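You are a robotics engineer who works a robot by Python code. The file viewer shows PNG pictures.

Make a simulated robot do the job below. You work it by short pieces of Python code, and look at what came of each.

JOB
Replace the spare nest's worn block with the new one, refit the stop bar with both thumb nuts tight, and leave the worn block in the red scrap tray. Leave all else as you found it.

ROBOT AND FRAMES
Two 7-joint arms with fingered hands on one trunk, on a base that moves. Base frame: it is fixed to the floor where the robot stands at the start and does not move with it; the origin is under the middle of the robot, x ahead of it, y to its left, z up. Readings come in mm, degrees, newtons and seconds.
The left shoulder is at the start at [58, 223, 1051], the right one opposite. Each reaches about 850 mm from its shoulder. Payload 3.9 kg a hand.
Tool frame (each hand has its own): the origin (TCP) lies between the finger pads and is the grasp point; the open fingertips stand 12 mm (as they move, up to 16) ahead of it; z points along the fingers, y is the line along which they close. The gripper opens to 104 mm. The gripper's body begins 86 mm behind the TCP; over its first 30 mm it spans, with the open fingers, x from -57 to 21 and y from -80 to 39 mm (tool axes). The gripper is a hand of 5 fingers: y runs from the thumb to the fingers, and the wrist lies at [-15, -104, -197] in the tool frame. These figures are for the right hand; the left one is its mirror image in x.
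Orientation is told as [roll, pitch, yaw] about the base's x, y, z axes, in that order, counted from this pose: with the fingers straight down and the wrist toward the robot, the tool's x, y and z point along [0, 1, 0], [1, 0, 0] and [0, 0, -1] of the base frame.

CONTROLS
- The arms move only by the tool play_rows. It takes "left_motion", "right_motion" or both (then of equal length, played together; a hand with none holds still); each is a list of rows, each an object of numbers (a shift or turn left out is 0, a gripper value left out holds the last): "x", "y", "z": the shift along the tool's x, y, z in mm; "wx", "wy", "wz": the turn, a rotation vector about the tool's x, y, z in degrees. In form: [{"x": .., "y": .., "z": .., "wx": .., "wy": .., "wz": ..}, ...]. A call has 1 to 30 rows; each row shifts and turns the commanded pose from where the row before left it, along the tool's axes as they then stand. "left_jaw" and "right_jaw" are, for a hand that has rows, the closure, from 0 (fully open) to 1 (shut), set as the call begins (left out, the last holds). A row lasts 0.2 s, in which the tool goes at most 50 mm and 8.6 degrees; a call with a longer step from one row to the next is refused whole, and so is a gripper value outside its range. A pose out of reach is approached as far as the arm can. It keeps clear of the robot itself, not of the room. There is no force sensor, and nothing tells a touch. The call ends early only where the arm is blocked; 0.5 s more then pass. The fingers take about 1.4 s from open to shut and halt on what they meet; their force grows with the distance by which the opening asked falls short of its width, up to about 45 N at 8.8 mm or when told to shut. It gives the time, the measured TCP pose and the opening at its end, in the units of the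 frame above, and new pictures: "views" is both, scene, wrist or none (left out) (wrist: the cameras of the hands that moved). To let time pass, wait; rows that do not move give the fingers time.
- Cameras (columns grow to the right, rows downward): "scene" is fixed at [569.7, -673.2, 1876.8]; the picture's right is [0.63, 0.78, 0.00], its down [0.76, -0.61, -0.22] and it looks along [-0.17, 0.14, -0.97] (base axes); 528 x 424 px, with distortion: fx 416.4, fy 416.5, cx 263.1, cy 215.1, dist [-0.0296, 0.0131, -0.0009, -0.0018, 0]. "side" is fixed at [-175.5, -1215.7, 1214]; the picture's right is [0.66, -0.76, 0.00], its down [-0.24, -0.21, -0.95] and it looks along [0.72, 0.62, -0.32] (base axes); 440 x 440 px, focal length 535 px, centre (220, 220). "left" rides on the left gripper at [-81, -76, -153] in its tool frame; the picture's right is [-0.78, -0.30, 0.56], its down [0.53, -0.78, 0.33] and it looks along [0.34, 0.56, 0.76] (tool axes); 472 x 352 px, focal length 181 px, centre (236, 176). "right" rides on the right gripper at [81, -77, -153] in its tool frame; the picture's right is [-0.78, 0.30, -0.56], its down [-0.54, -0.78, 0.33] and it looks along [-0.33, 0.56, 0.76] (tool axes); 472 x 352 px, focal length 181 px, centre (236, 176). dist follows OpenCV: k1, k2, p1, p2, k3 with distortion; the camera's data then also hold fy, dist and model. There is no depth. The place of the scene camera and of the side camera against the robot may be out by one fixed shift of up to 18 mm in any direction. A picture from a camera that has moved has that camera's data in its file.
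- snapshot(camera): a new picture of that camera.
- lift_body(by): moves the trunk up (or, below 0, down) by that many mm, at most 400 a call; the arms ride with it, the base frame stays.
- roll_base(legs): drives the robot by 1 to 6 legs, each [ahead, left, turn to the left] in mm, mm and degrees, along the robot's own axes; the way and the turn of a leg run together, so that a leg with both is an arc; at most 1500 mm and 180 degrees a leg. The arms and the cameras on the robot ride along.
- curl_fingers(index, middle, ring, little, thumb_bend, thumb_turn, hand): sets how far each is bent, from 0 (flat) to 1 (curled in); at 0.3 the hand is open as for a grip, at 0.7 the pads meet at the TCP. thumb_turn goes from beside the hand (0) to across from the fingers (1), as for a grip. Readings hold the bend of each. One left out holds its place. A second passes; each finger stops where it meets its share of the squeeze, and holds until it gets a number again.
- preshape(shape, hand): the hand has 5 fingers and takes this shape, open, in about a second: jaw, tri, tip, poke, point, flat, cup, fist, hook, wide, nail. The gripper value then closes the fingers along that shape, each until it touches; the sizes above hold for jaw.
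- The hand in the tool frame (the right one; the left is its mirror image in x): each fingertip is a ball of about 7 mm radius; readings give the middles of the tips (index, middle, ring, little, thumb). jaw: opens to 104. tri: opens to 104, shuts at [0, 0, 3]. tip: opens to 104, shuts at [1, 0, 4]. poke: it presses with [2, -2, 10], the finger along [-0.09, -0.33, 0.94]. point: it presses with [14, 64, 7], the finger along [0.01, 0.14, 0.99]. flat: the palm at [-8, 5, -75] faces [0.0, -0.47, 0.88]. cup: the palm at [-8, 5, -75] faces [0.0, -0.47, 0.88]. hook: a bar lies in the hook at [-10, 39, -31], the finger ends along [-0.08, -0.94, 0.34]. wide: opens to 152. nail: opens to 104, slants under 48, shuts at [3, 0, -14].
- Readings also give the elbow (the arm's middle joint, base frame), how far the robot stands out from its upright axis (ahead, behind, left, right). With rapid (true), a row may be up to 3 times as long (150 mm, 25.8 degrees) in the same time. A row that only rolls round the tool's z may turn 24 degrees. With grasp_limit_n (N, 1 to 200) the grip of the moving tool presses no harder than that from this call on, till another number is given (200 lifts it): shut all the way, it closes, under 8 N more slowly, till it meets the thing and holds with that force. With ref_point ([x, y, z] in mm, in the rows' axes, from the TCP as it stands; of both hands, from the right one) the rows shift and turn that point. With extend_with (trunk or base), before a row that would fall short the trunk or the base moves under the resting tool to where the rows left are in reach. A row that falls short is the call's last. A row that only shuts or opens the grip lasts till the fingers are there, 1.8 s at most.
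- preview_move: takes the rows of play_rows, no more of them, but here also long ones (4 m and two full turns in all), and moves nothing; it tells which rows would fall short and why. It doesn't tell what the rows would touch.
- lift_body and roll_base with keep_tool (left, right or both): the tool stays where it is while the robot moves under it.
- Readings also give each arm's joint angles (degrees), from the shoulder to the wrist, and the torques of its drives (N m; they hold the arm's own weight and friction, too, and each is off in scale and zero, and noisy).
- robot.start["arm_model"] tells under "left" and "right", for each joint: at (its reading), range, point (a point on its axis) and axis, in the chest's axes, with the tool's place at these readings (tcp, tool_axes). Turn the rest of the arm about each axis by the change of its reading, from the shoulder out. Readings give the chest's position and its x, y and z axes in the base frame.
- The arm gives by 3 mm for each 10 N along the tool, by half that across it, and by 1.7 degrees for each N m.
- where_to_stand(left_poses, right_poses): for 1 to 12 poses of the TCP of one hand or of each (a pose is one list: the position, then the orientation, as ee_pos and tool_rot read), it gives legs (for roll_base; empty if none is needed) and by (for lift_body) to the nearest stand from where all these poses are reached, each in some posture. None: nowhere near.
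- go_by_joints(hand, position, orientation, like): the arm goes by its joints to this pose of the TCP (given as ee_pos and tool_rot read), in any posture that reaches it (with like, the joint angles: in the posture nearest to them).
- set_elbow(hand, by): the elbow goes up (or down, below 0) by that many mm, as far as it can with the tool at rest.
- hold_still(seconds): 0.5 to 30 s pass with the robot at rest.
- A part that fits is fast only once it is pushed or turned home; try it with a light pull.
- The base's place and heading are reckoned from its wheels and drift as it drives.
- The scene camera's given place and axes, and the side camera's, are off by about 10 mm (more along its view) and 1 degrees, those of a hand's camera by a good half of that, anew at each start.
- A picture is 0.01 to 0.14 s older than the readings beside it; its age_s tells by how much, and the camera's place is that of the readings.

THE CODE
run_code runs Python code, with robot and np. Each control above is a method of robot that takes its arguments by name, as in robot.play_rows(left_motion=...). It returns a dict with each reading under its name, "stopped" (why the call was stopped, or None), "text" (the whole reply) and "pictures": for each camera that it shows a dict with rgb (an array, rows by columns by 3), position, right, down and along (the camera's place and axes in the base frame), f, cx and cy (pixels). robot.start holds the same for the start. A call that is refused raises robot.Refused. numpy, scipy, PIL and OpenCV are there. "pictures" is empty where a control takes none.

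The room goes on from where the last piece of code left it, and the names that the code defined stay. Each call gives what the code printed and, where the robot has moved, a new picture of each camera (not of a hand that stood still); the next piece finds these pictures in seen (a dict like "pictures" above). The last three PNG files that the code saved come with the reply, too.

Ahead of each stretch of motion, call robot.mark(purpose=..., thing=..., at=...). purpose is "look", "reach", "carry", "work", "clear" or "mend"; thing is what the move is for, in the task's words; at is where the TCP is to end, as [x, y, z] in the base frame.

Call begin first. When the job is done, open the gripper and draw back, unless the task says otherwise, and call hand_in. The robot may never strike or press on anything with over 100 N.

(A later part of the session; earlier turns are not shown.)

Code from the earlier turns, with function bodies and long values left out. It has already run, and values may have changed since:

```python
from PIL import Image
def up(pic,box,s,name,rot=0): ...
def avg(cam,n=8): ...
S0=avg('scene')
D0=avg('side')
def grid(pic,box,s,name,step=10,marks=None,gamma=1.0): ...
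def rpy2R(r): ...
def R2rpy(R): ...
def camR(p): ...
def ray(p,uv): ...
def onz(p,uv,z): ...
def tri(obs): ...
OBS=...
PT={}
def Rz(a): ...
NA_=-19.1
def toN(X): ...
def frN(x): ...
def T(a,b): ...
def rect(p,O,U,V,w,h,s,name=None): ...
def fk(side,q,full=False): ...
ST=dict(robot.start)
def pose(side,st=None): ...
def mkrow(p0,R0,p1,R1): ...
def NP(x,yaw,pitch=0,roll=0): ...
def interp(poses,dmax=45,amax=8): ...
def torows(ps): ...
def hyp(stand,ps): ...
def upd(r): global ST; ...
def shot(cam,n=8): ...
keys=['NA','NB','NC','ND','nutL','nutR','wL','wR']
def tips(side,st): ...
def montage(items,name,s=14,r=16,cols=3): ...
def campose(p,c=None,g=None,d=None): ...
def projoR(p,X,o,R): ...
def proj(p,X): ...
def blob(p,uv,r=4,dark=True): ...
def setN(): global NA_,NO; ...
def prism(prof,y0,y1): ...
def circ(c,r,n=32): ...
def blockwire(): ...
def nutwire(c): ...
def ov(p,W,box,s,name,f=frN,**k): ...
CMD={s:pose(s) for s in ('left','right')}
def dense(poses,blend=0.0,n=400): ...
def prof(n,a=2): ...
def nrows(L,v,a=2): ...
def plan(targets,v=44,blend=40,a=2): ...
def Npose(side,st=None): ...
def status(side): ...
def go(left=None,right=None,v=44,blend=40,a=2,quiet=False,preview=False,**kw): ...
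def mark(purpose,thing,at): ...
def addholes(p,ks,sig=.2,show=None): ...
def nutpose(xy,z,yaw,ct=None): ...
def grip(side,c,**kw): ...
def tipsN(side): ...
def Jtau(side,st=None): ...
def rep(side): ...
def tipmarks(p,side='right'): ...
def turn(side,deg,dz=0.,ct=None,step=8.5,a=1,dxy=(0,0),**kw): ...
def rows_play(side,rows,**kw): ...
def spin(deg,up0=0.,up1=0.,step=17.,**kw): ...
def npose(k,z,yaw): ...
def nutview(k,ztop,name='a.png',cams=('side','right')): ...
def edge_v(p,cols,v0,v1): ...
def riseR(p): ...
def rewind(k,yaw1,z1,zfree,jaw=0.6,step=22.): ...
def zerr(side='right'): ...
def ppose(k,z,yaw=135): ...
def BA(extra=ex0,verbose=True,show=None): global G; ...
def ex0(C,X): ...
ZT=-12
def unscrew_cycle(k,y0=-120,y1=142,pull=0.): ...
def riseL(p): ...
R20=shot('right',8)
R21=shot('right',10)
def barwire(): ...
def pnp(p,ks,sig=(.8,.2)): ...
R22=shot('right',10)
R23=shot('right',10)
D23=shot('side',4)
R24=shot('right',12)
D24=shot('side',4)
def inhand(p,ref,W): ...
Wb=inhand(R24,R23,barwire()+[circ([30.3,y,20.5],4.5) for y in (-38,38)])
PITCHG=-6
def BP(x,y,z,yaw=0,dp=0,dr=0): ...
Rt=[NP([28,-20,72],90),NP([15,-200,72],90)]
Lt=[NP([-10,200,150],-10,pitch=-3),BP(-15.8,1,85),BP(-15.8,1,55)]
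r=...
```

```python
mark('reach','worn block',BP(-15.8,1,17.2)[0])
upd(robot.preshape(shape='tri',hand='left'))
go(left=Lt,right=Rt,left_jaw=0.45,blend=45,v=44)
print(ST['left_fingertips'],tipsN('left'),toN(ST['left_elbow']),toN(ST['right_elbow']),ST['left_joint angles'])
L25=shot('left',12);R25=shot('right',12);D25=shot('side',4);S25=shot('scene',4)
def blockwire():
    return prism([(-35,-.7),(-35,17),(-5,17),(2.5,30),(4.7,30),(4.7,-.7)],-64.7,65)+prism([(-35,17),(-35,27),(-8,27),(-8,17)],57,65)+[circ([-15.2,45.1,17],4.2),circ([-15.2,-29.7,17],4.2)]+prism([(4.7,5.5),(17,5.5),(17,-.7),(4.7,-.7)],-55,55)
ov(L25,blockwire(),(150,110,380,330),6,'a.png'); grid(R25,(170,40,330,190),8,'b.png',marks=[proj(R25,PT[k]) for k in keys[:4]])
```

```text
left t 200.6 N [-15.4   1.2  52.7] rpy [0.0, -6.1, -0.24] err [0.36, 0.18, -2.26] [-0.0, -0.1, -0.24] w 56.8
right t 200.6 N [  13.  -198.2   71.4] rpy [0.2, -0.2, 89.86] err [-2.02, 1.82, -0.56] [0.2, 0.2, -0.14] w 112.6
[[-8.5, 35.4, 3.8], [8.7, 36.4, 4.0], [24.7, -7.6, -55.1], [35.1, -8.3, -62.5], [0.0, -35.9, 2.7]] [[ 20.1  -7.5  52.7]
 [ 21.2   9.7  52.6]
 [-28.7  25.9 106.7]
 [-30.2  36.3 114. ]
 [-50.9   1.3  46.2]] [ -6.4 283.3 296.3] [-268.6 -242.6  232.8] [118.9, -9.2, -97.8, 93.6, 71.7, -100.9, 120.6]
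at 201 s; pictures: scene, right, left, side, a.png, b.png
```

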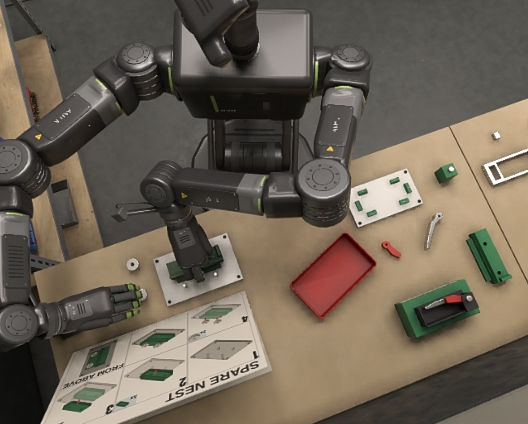

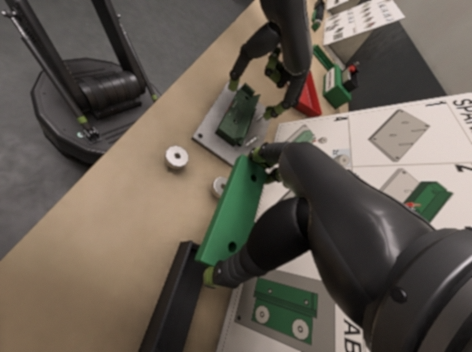

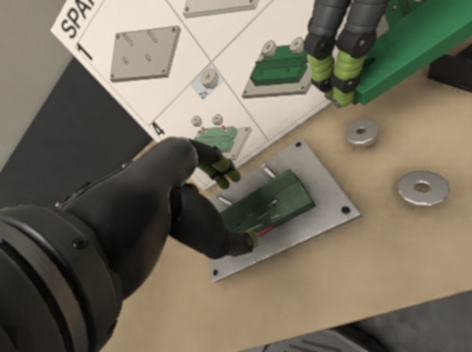

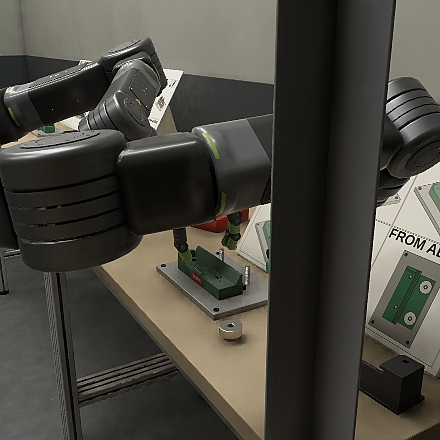

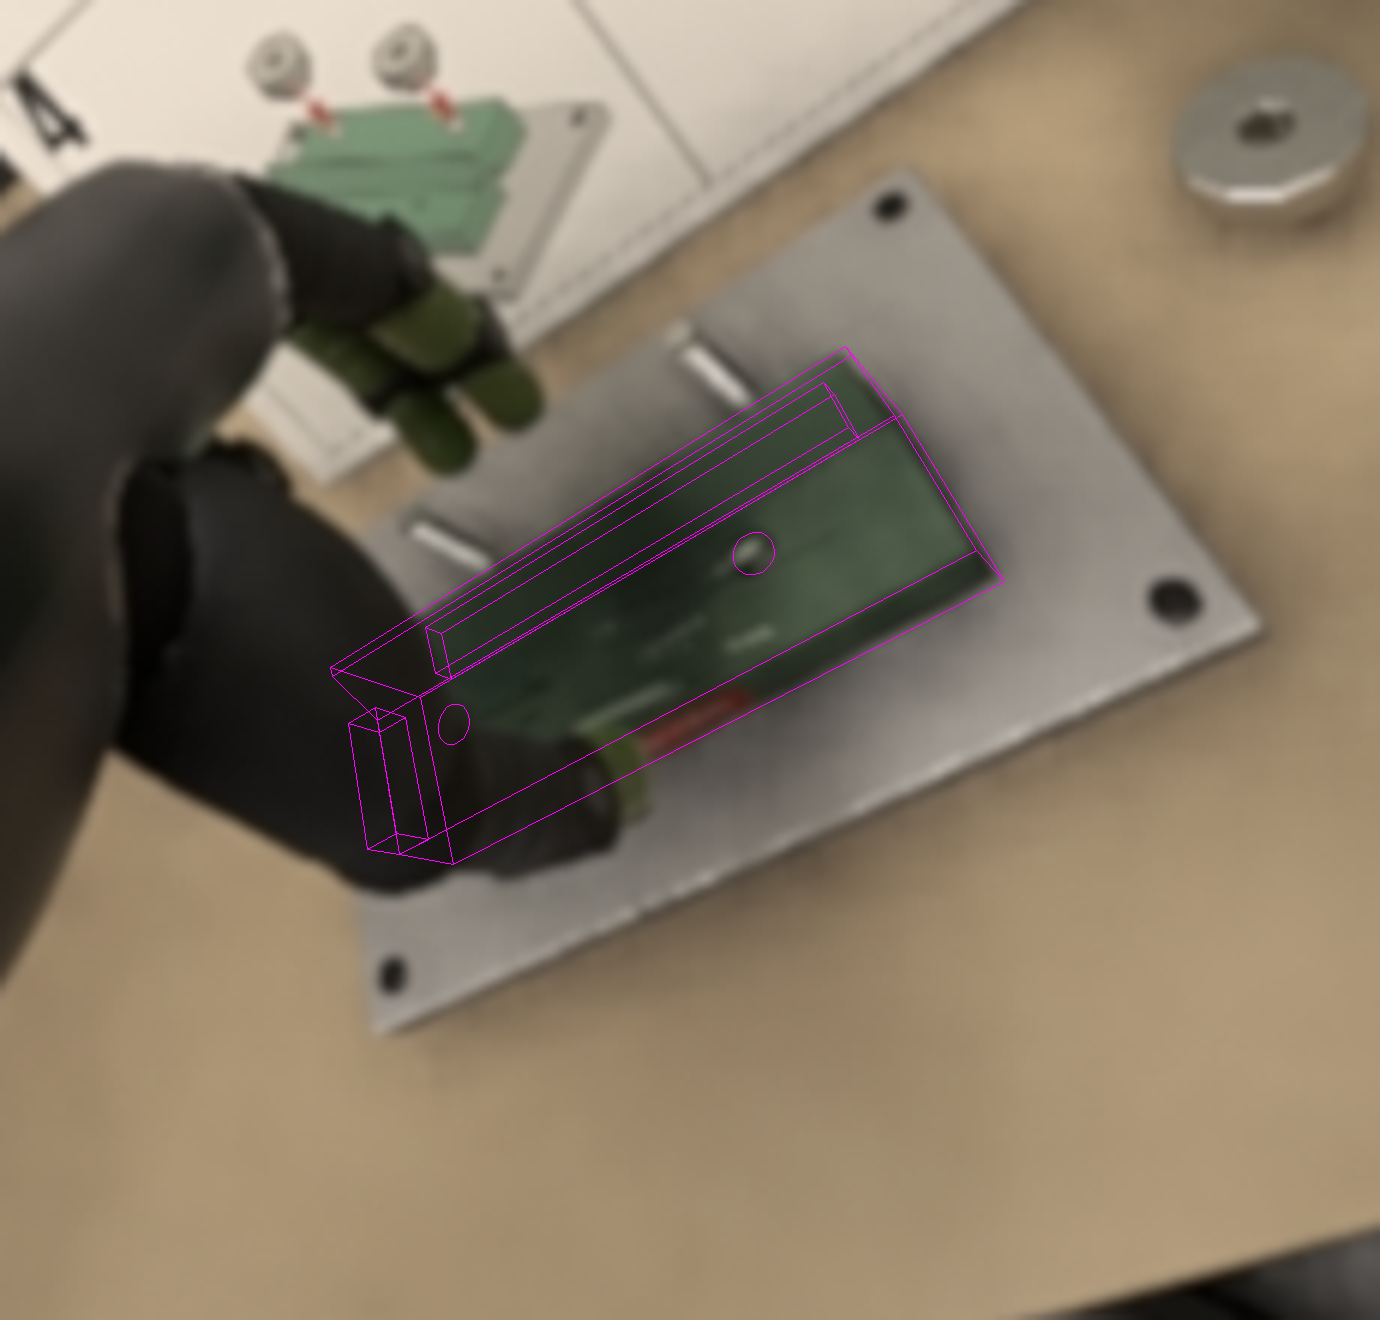

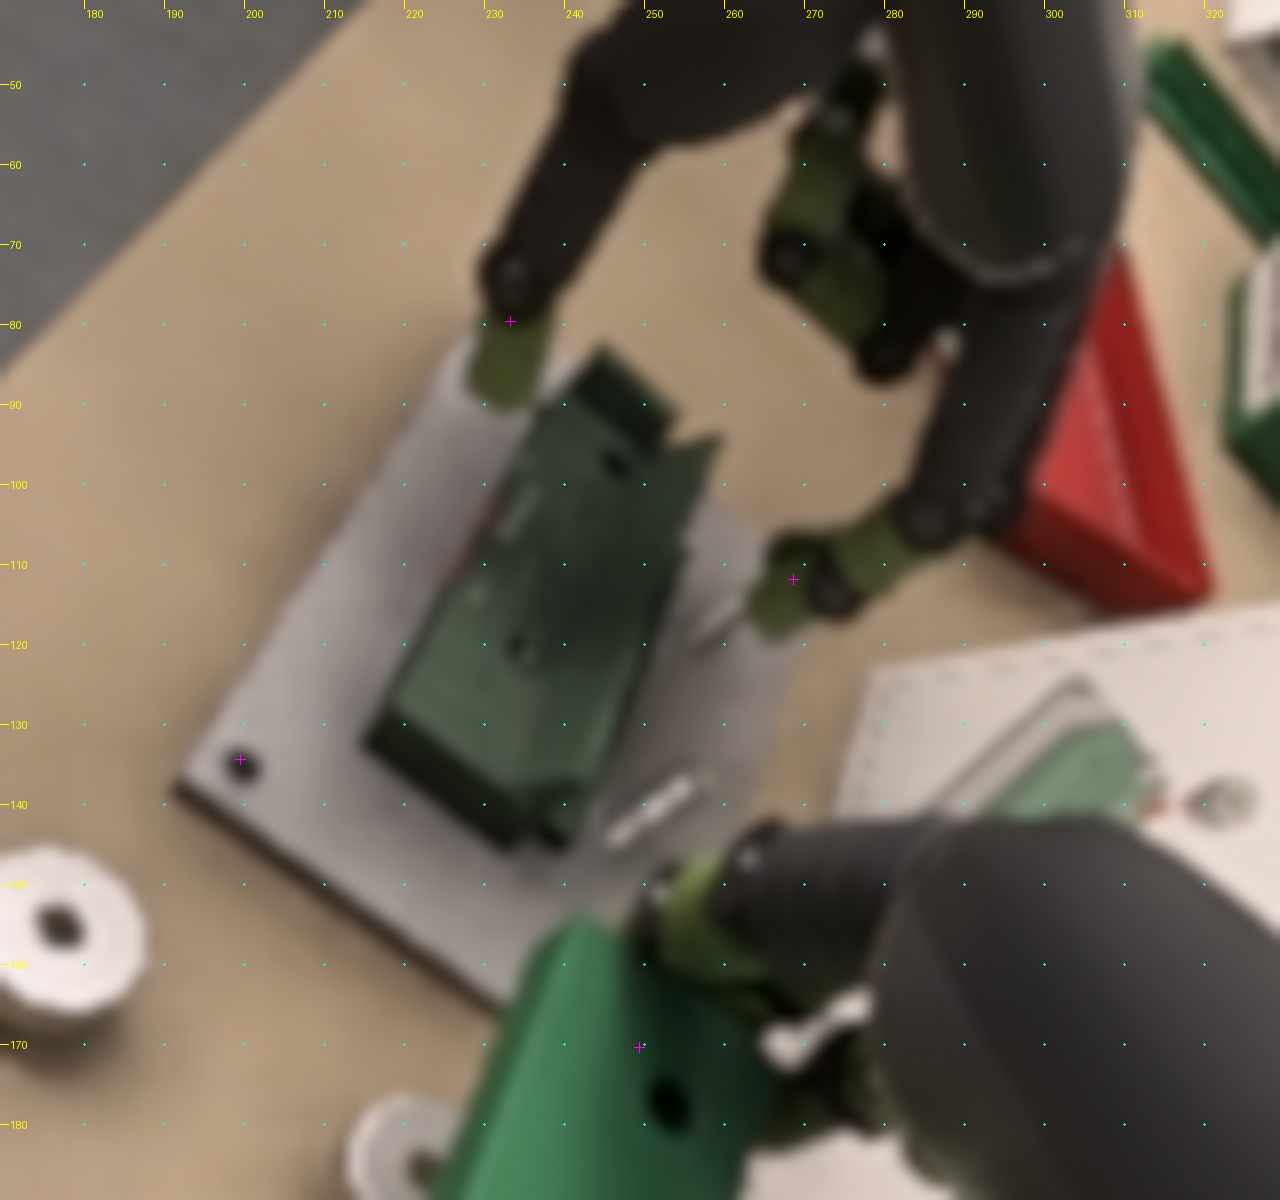

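```python
addholes(L25,['NA','NC','ND']); addholes(R24,['NA','NC','ND']); addholes(R21,['NA','NB','NC'])
OBS['NC'].append((R25,blob(R25,(199.6,135.2),3.5),.2))
montage([(D25,proj(D25,tips('left',ST)[4]),tipmarks(D25,'left')),(D25,proj(D25,tips('left',ST)[0]),tipmarks(D25,'left')),(R25,proj(R25,tips('left',ST)[4]),tipmarks(R25,'left')),(R25,proj(R25,tips('left',ST)[0]),tipmarks(R25,'left')),(L25,proj(L25,tips('left',ST)[4]),tipmarks(L25,'left')),(L25,proj(L25,tips('left',ST)[0]),tipmarks(L25,'left'))],'a.png',s=14,r=15)
OBS['parkL']=[(S25,blob(S25,(133,263.5),3),.3),(R25,blob(R25,(177,155.3),4),.3),(L25,blob(L25,(423,186),9),.6),(R20,blob(R20,(238,210),6),.4)]
OBS['parkR']+=[(L25,blob(L25,(360.5,130.7),6),.6),(R20,blob(R20,(266,288),6),.4)]
BA(ex0,show=['parkL','parkR']); setN(); print(toN(PT['parkL']),toN(PT['parkR']))
```

```text
NA [0.17, -0.19]
NC [-0.36, -0.11]
ND [0.01, 0.33]
NA [-0.01, 0.01]
NC [0.01, -0.0]
ND [-0.04, -0.0]
NA [-0.03, 0.04]
NB [0.06, -0.04]
NC [-0.03, -0.02]
cost 47.00994060482077 G [1.38, 4.0, -0.53]
scene [-9.2 -8.6 21.1] [0.65, 0.2, 0.75] [3.2 4.5 1.3]
side [-14.9   8.4  -4.6] [-0.12, 0.47, 0.48] [1.4 1.3 1.9]
left [-1.5  2.9 -4.8] [-0.33, 0.06, -0.16] [0.9 0.8 0.7]
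right [ 0.2 -2.2  2. ] [-0.24, -0.02, -0.33] [0.5 0.5 0.5]
parkR [ 335.1 -863.3  866.6] sd [0.4 0.4 0.8] res [0.2, 0.3, 0.2, 0.5, 0.0]
parkL [ 264.5 -836.6  866.8] sd [0.3 0.4 0.9] res [0.2, 0.1, 0.3, 0.3]
d [[0.05, -0.27, -0.33, -0.03, -0.02, 0.01], [0.65, 0.1, 0.18, -0.0, -0.0, -0.0], [-0.54, 0.37, 0.29, 0.09, 0.05, 0.05], [-1.19, 0.51, -0.05, 0.01, 0.03, 0.11], [0.28, 0.08, 0.05, 0.01, -0.01, -0.02], [0.75, -0.26, 0.0, 0.0, 0.01, -0.01]]
NO [ 371.4 -723.7  860.2] NA -19.58 {'NA': [-51.0, 86.0, 0.0], 'NB': [51.0, 85.9, -0.0], 'NC': [-51.0, -86.0, 0.0], 'ND': [51.0, -85.9, -0.0], 'nutL': [30.3, 38.1, 39.1], 'nutR': [30.5, -37.8, 39.2], 'wL': [-15.3, 45.1, 17.0], 'wR': [-15.0, -29.6, 17.0], 'n1': [184.8, 675.0, 6.2], 'n2': [259.9, 674.4, 6.2]}
[ -62.8 -142.2    6.6] [  12.6 -143.7    6.4]
at 201 s; pictures: a.png
```

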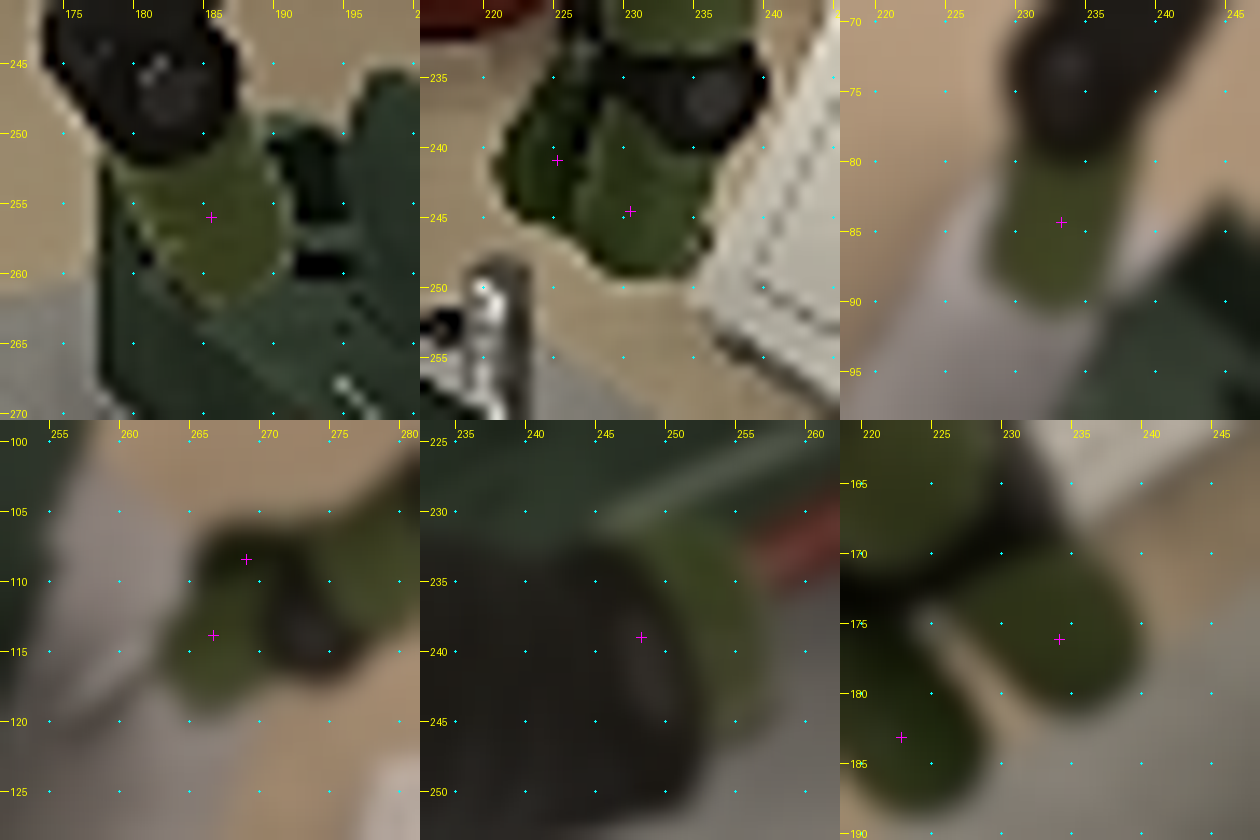

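```python
go(left=[BP(-16.0,1,19.2,0.2)],v=18,a=1); print(tipsN('left')[[0,1,4]])
grip('left',1.0,grasp_limit_n=30); print(ST['left_fingertips'],tipsN('left')[[0,1,4]],ST['left_joint torques'])
L26=shot('left',14);R26=shot('right',10);D26=shot('side',4); pnp(L26,['NA','NC','ND'])
ov(L26,blockwire(),(170,120,360,290),7,'a.png'); grid(R26,(190,60,310,170),8,'b.png',marks=tipmarks(R26,'left')); grid(D26,(160,215,270,310),10,'c.png',marks=tipmarks(D26,'left'))
```

```text
left t 201.5 N [-16.4   1.   18.8] rpy [0.0, -6.0, 0.28] err [-0.35, -0.0, -0.37] [0.0, -0.0, 0.08] w 56.8
[[ 19.3  -7.3  18.8]
 [ 20.2   9.9  18.7]
 [-51.8   0.8  12.4]]
left t 203.3 N [-17.    1.5  16.8] rpy [0.0, -6.0, 0.18] err [-0.96, 0.52, -2.37] [0.0, -0.0, -0.02] w 32.8
[[-7.8, 26.1, 3.7], [9.2, 25.2, 3.7], [25.1, -7.4, -60.2], [35.8, -7.7, -65.7], [0.2, -22.7, 3.0]] [[  9.4  -6.2  15.9]
 [  8.5  10.8  15.8]
 [-39.2   1.7  11.5]] [13.78, 2.01, 3.75, 0.15, -0.84, -0.45, -0.08]
pnp N [-17.44, 1.53, 18.14] [0.0, -6.1, 0.21] res [-0.03, -0.01, 0.07, 0.03, -0.09, -0.03]
at 203 s; pictures: scene, left, side, a.png, b.png, c.png
```

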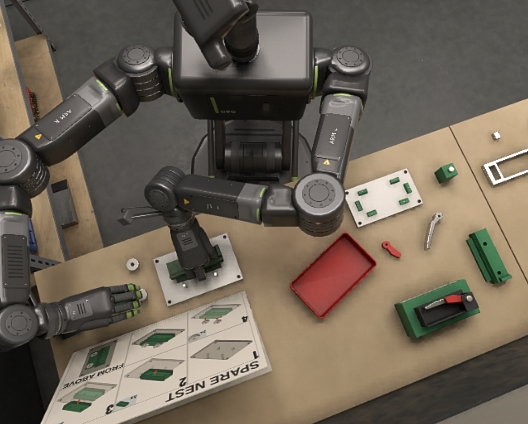

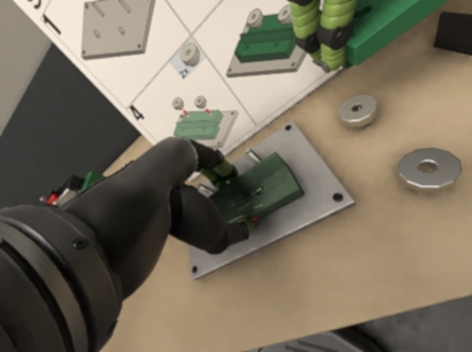

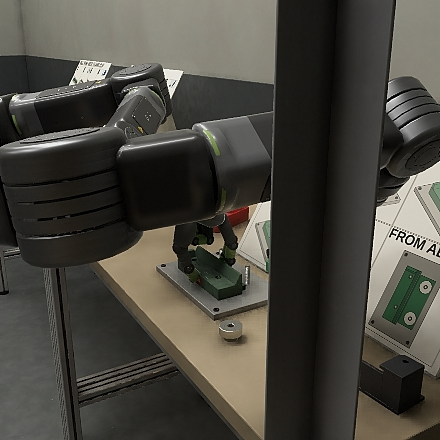

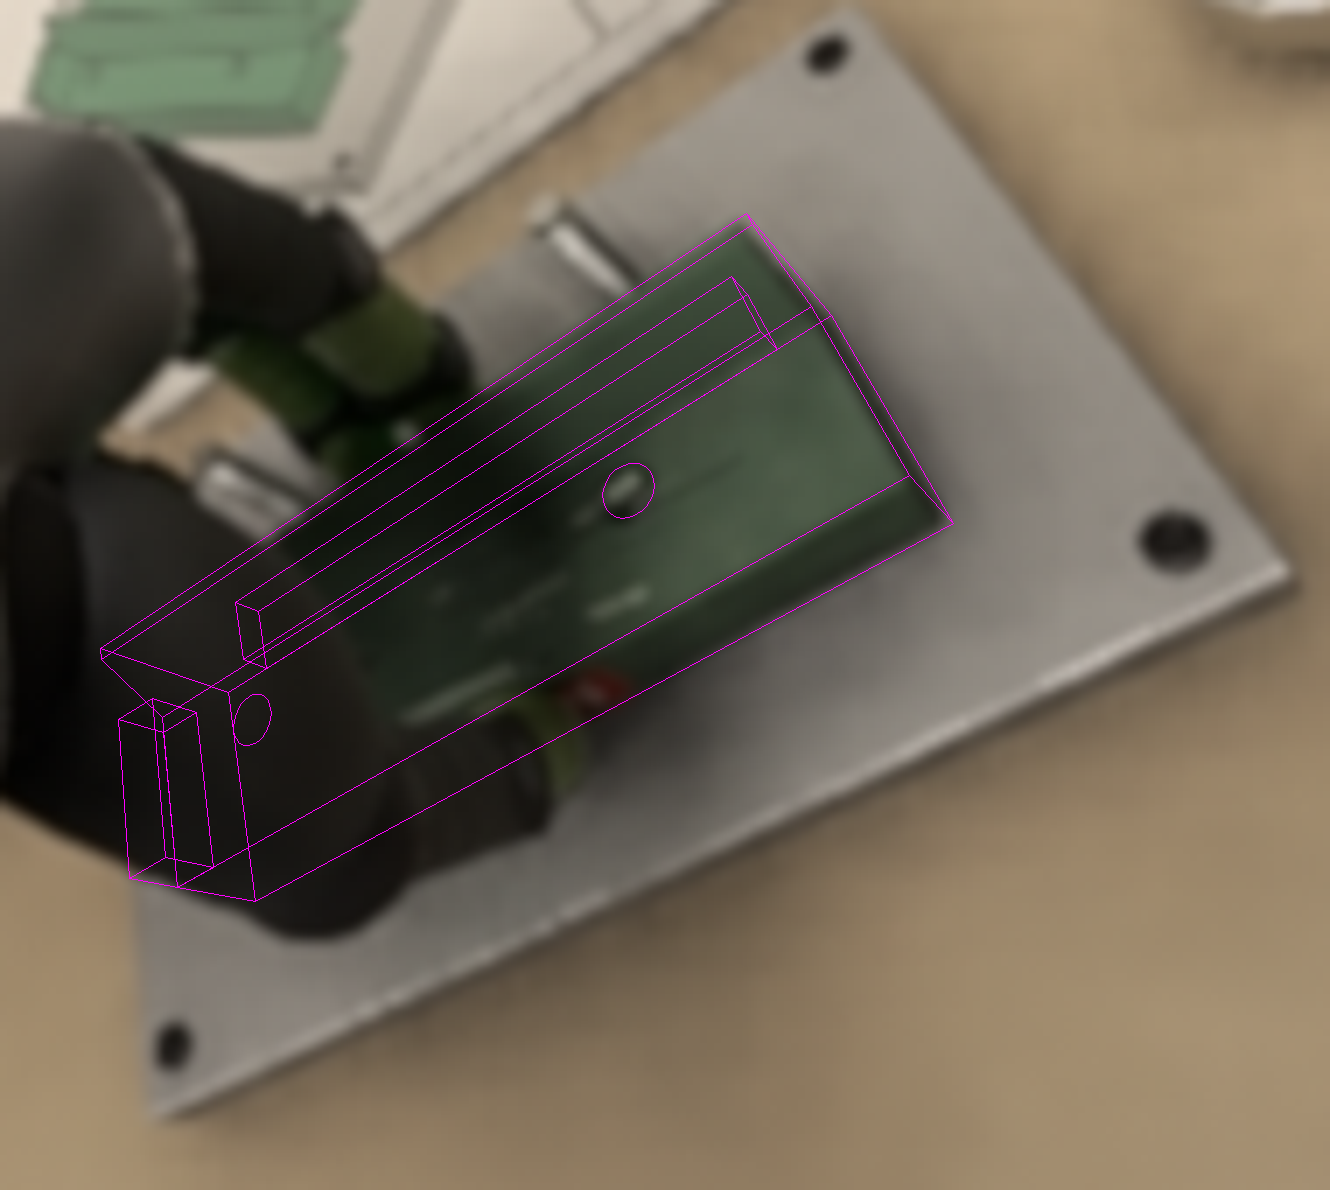

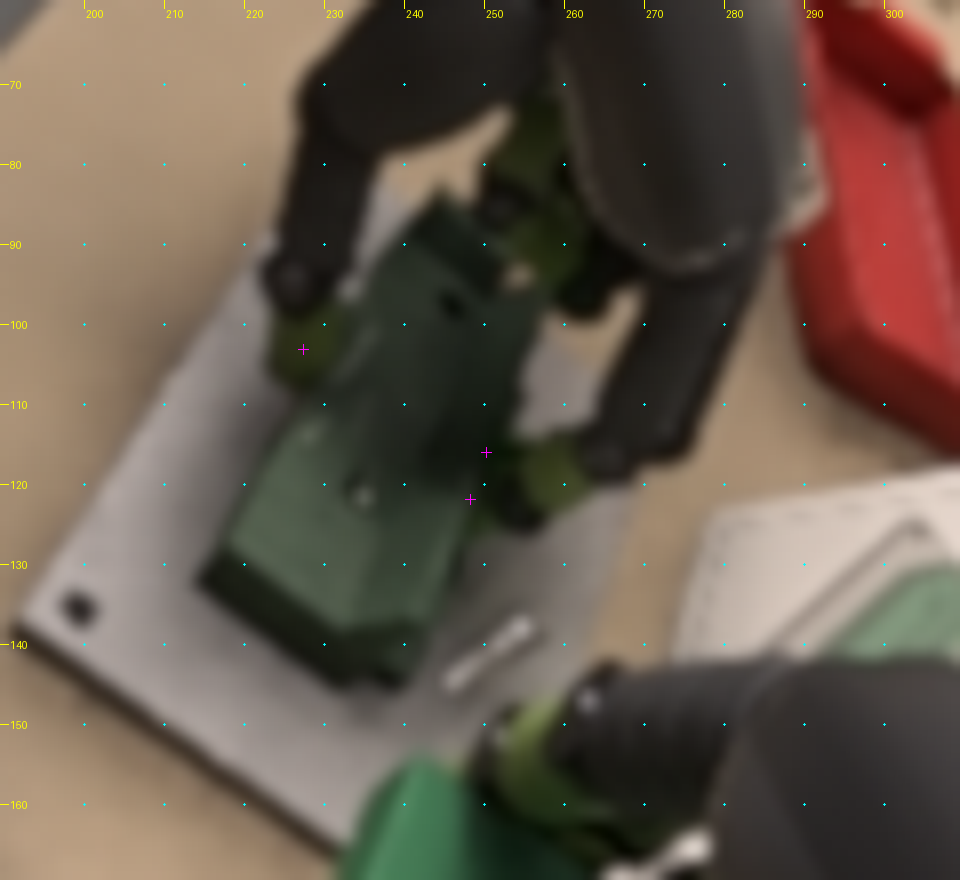

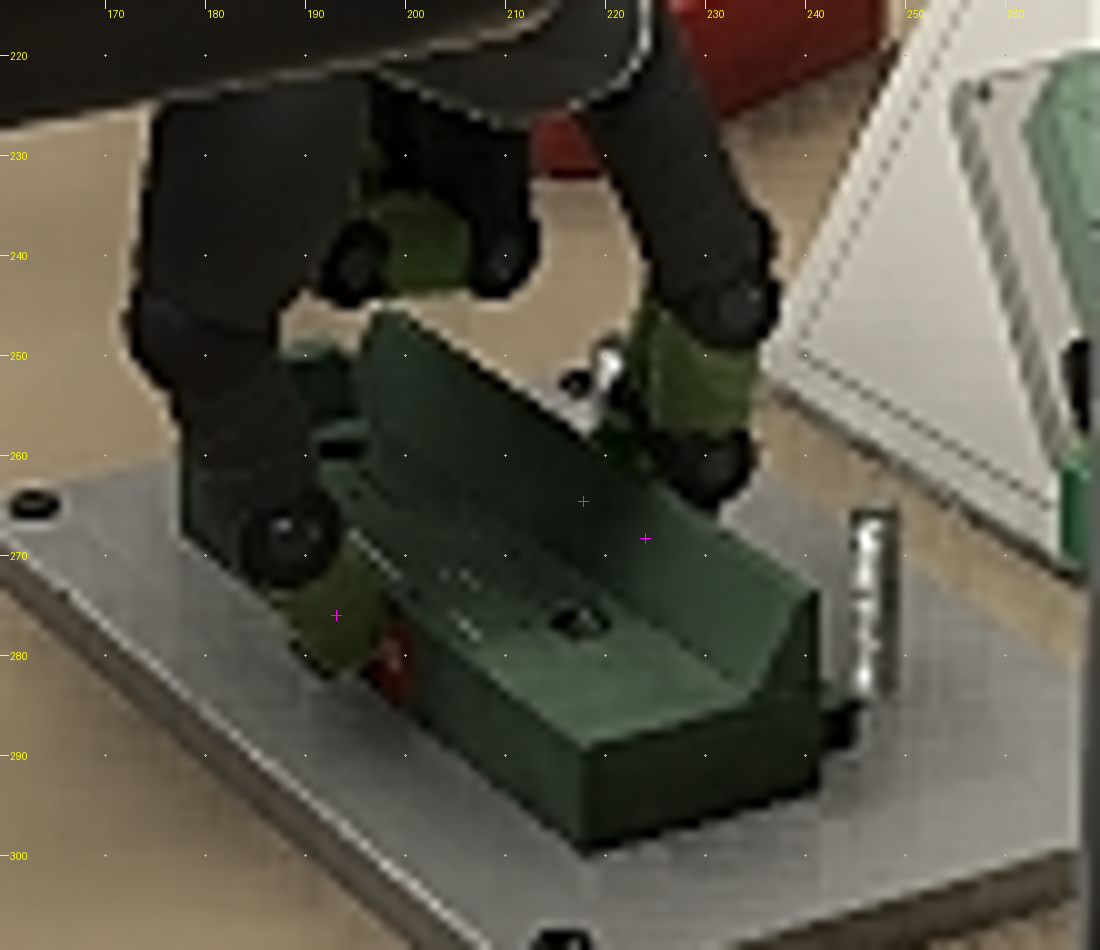

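```python
mark('carry','worn block',BP(-15.5,1,62)[0])
go(left=[BP(-15.5,1,62,0.2)],v=9,a=2); print(ST['left_fingertips'],ST['left_joint torques'])
L27=shot('left',14);R27=shot('right',10);D27=shot('side',4); pnp(L27,['NA','NC','ND'])
Wb=inhand(L27,L26,blockwire())
ov(L27,Wb,(170,120,360,290),7,'a.png'); ov(R27,Wb,(190,40,310,170),8,'b.png'); ov(D27,Wb+[circ([-15.2,y,z],3.5) for y in (45.1,-29.7) for z in (-.7,15)],(160,205,270,310),10,'c.png')
```

```text
left t 205.0 N [-17.2   1.6  61.8] rpy [0.0, -6.0, 0.28] err [-1.68, 0.55, -0.17] [0.0, 0.0, 0.08] w 32.3
[[-7.8, 26.1, 3.7], [9.2, 25.2, 3.7], [25.2, -3.7, -65.9], [36.8, -4.8, -69.6], [0.2, -22.7, 3.0]] [14.15, 3.26, 3.9, -0.85, -0.98, -0.51, 0.01]
pnp N [-17.54, 1.61, 62.51] [-0.02, -6.05, 0.34] res [-0.01, 0.0, 0.05, 0.03, -0.07, -0.04]
at 205 s; pictures: scene, left, side, a.png, b.png, c.png
```

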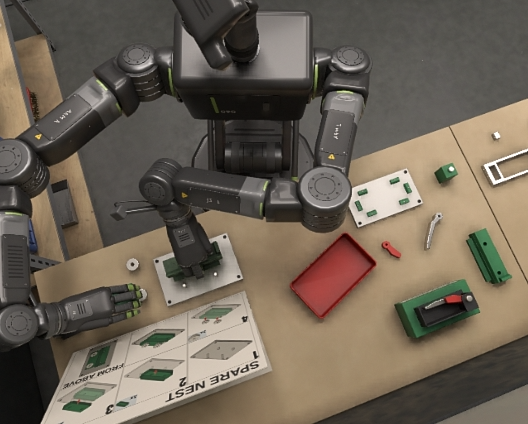

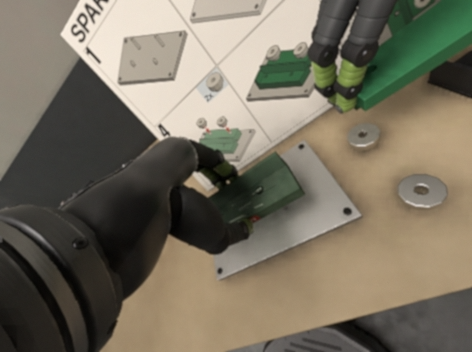

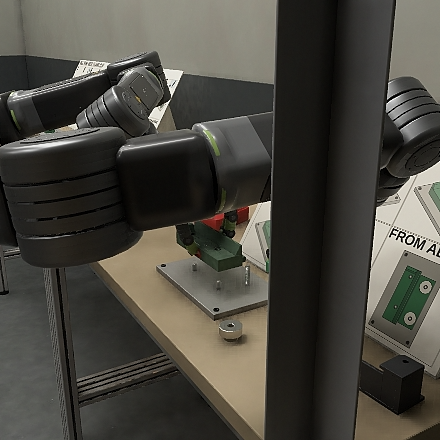

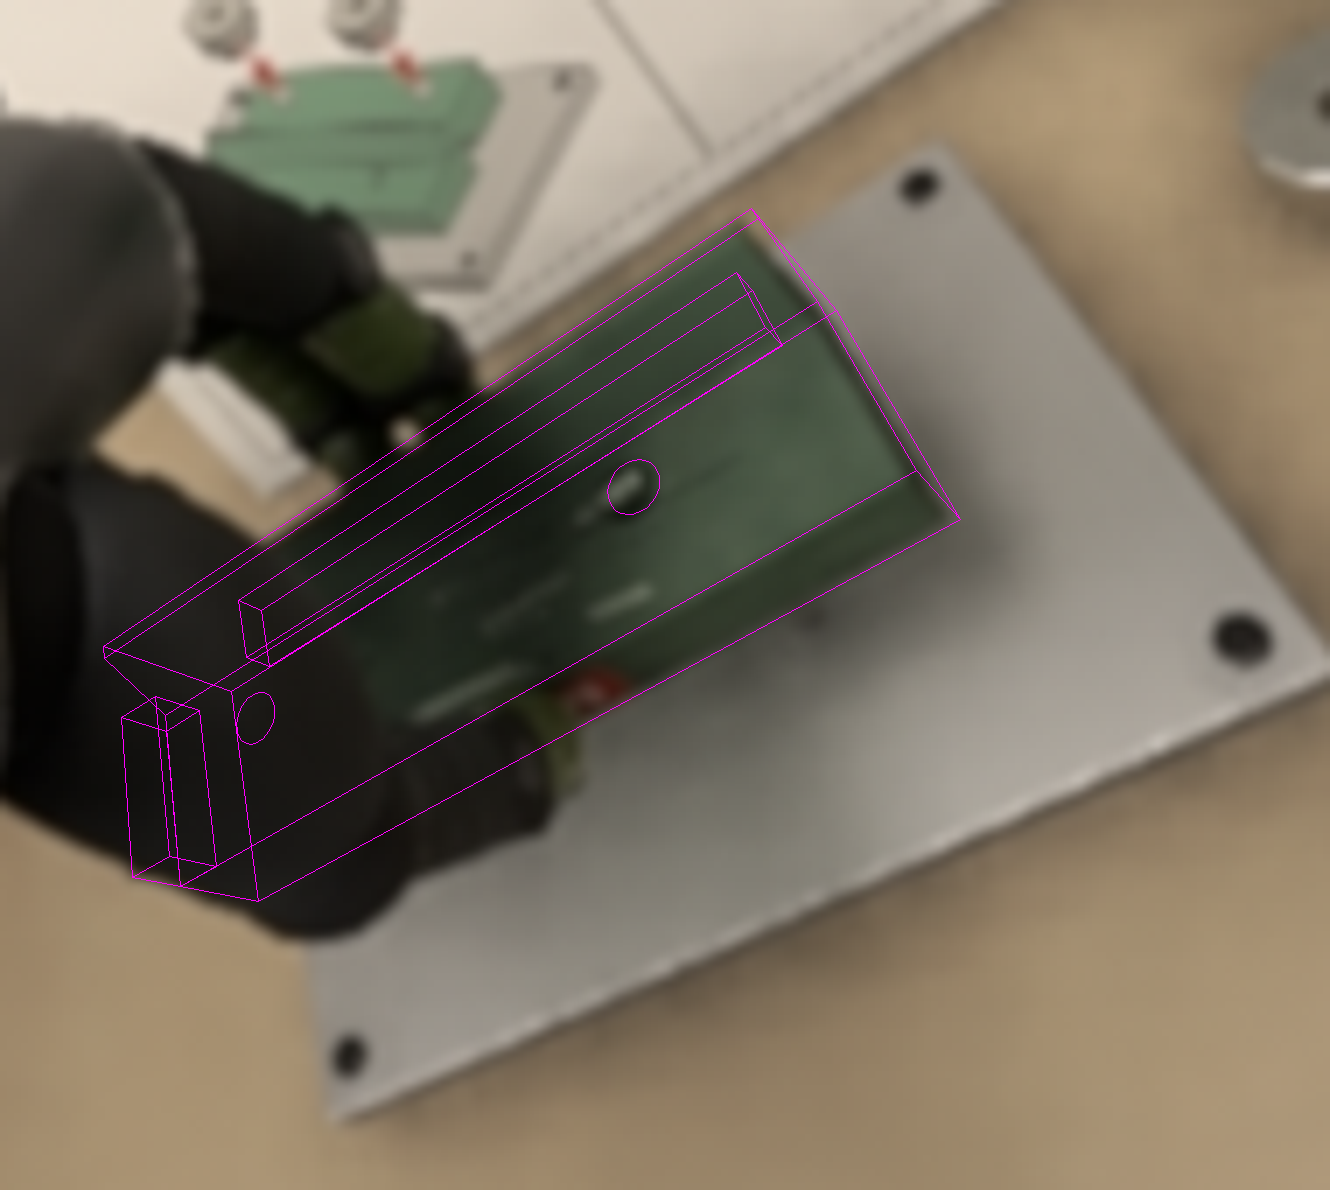

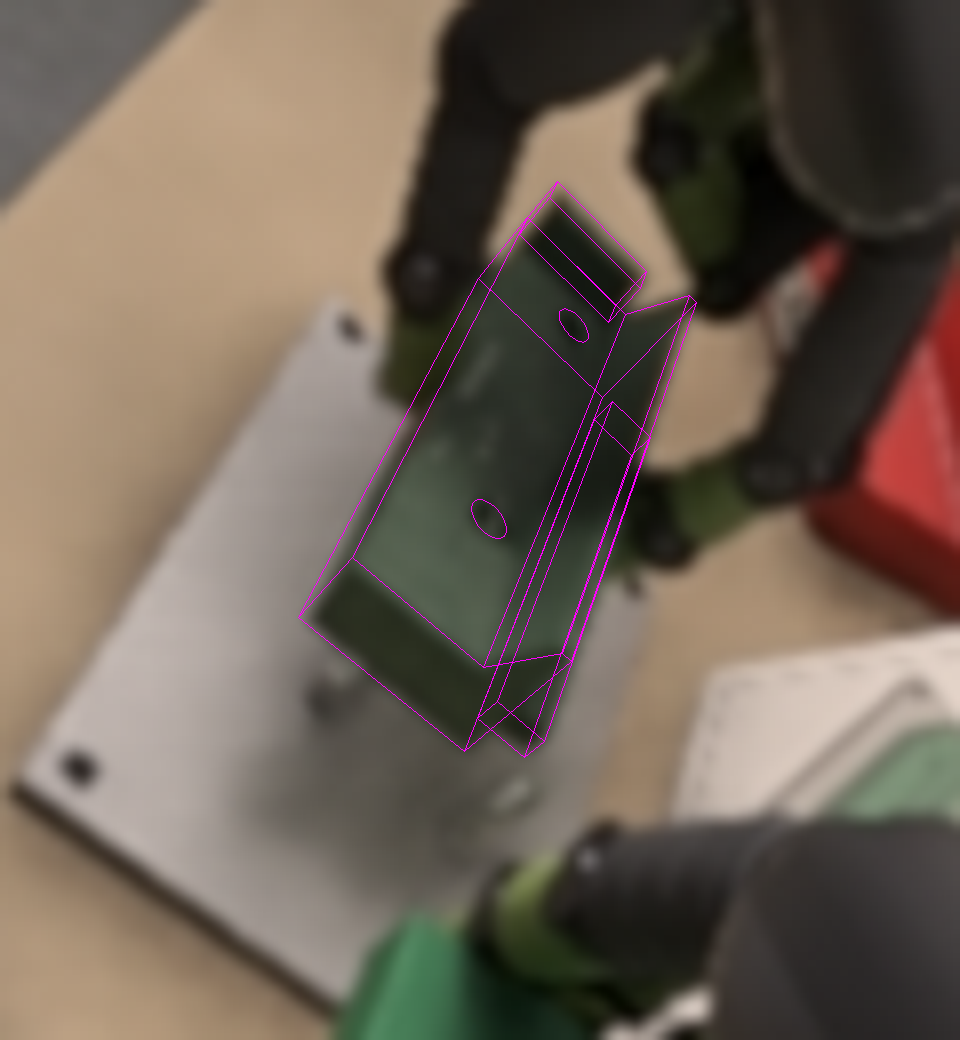

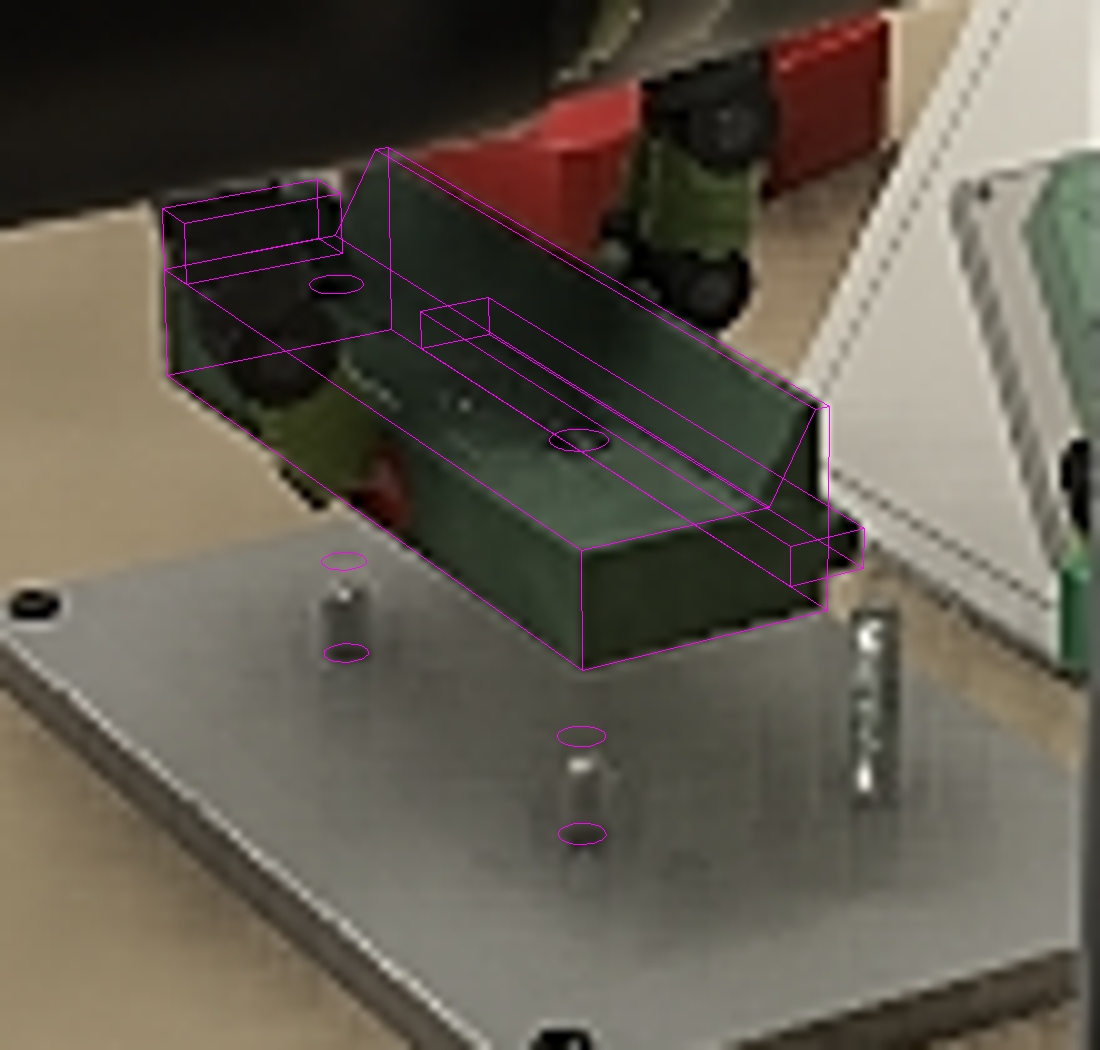

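```python
def ony(p,uv,y):
    o,d=ray(p,uv); o=toN(o); d=d@Rz(NA_); return o+d*(y-o[1])/d[1]
for n,uv,y in [('thumb IP',(188.5,268.3),1.5),('thumb IP left edge',(183.5,269),1.5),('thumb MCP left',(171.8,247),1.5),('DIP',(230.3,260.3),-7),('DIP right',(235,261),-7),('PIP right',(237.3,244.5),-7)]: print(n,ony(D26,uv,y))
def T(a,b): return toN(tri([(S0,a),(D0,b)]))
print(T((288.5,285),(217,220)),T((321,319.3),(248.5,206)),T((377,263),(181.5,191.5)),T((345,231),(148.5,202.5)))
def topview(p,x0,x1,y0,y1,z,s,name,step=20):
    from PIL import ImageDraw
    im=Image.fromarray(rect(p,frN([x1,y1,z]),Rz(NA_)@[0,-1,0],Rz(NA_)@[-1,0,0],y1-y0,x1-x0,s)); d=ImageDraw.Draw(im)
    for y in range(int(np.ceil(y0/step))*step,int(y1),step):
        d.text(((y1-y)*s+2,2),str(y),fill=(255,255,0))
        for x in range(int(np.ceil(x0/step))*step,int(x1),step):
            X,Y=(y1-y)*s,(x1-x)*s; d.ellipse([X-1,Y-1,X+1,Y+1],fill=(0,255,255))
    for x in range(int(np.ceil(x0/step))*step,int(x1),step): d.text((2,(x1-x)*s),str(x),fill=(255,255,0))
    im.save(name)
topview(S0,10,250,165,435,17,4,'a.png'); topview(S0,110,350,540,780,6,4,'b.png')
```

```text
thumb IP [-46.6   1.5  25.8]
thumb IP left edge [-54.7   1.5  26.5]
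thumb MCP left [-72.1   1.5  64.7]
DIP [20. -7. 27.]
DIP right [28.4 -7.  24.1]
PIP right [32.3 -7.  50.2]
[111.6 190.6  17.2] [210.2 232.7  18. ] [138.6 404.   18. ] [ 41.1 362.5  18.4]
at 205 s; pictures: a.png, b.png
```

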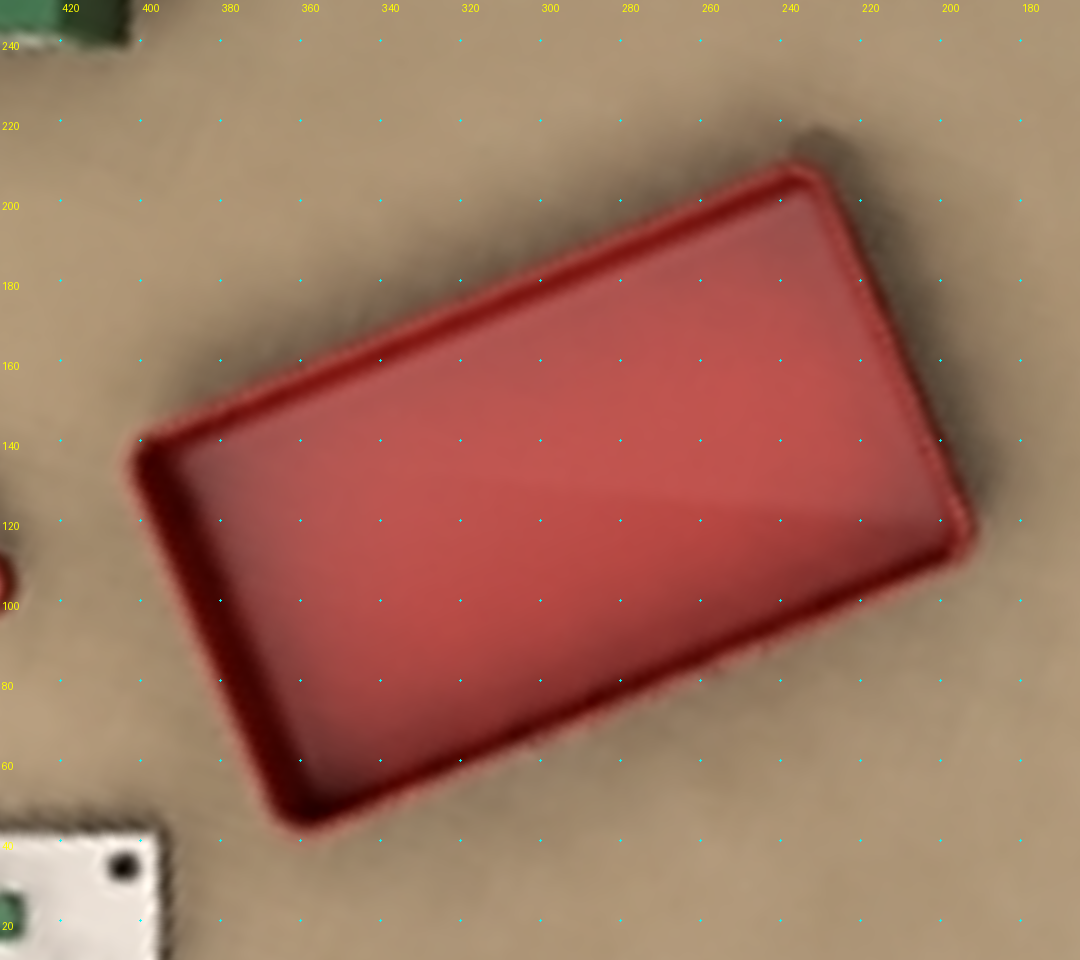

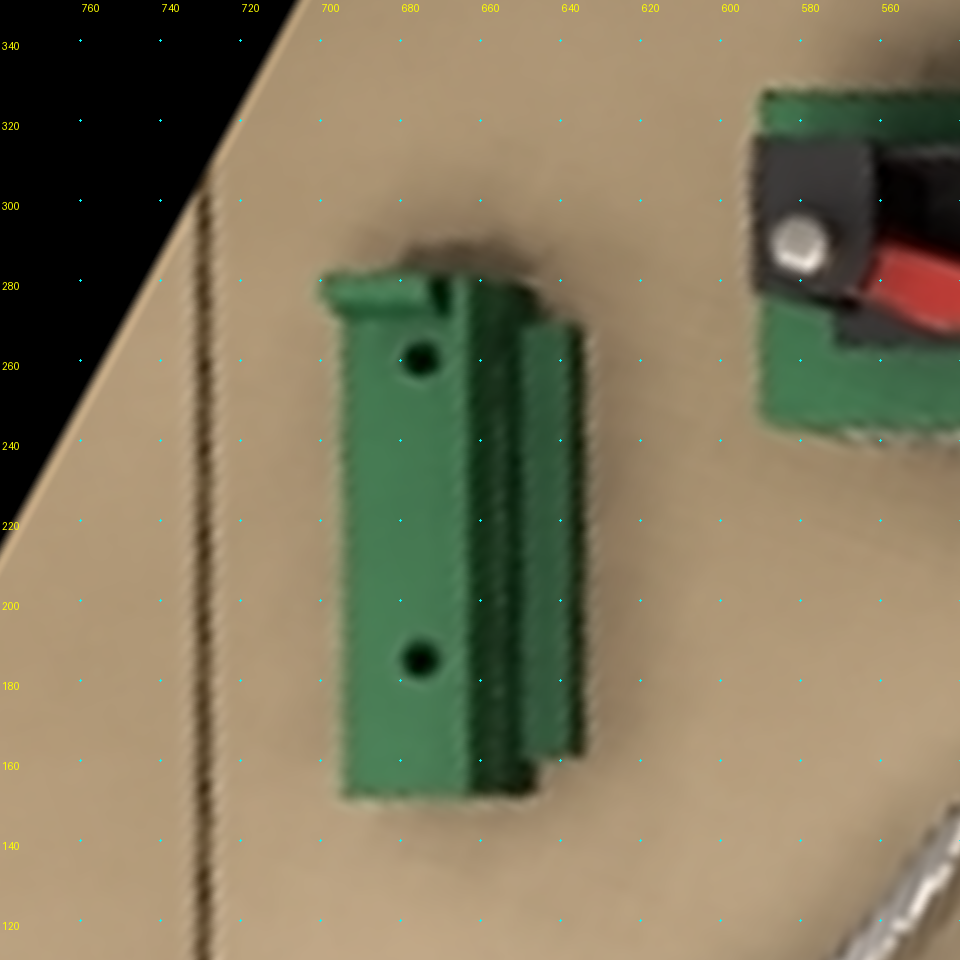

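```python
zt=frN([0,0,ZT])[2]
print('next board',[toN(onz(D0,uv,zt)).round().tolist() for uv in [(141.5,162.8),(197,156),(97,139)]])
TR=[121.2,295.8]
mark('carry','worn block',BP(*TR,9.3,23.3)[0])
Lt=[BP(-5,130,80,8),BP(75,250,80,20),BP(*TR,62,23.3),BP(*TR,14,23.3)]
go(left=Lt,preview=True); go(left=Lt,v=42,blend=35)
L28=shot('left',8);D28=shot('side',4);S28=shot('scene',4)
grid(L28,(130,70,400,330),5,'a.png'); grid(S28,(270,210,400,335),8,'b.png')
```

```text
next board [[222.0, 846.0, -12.0], [411.0, 845.0, -12.0], [233.0, 1307.0, -12.0]]
11 ['every row is in reach']
left t 208.4 N [123.2 293.7  15. ] rpy [0.2, -6.2, 23.28] err [2.01, -2.09, 1.03] [0.26, -0.11, 0.01] w 32.2
at 208 s; pictures: scene, left, side, a.png, b.png
```

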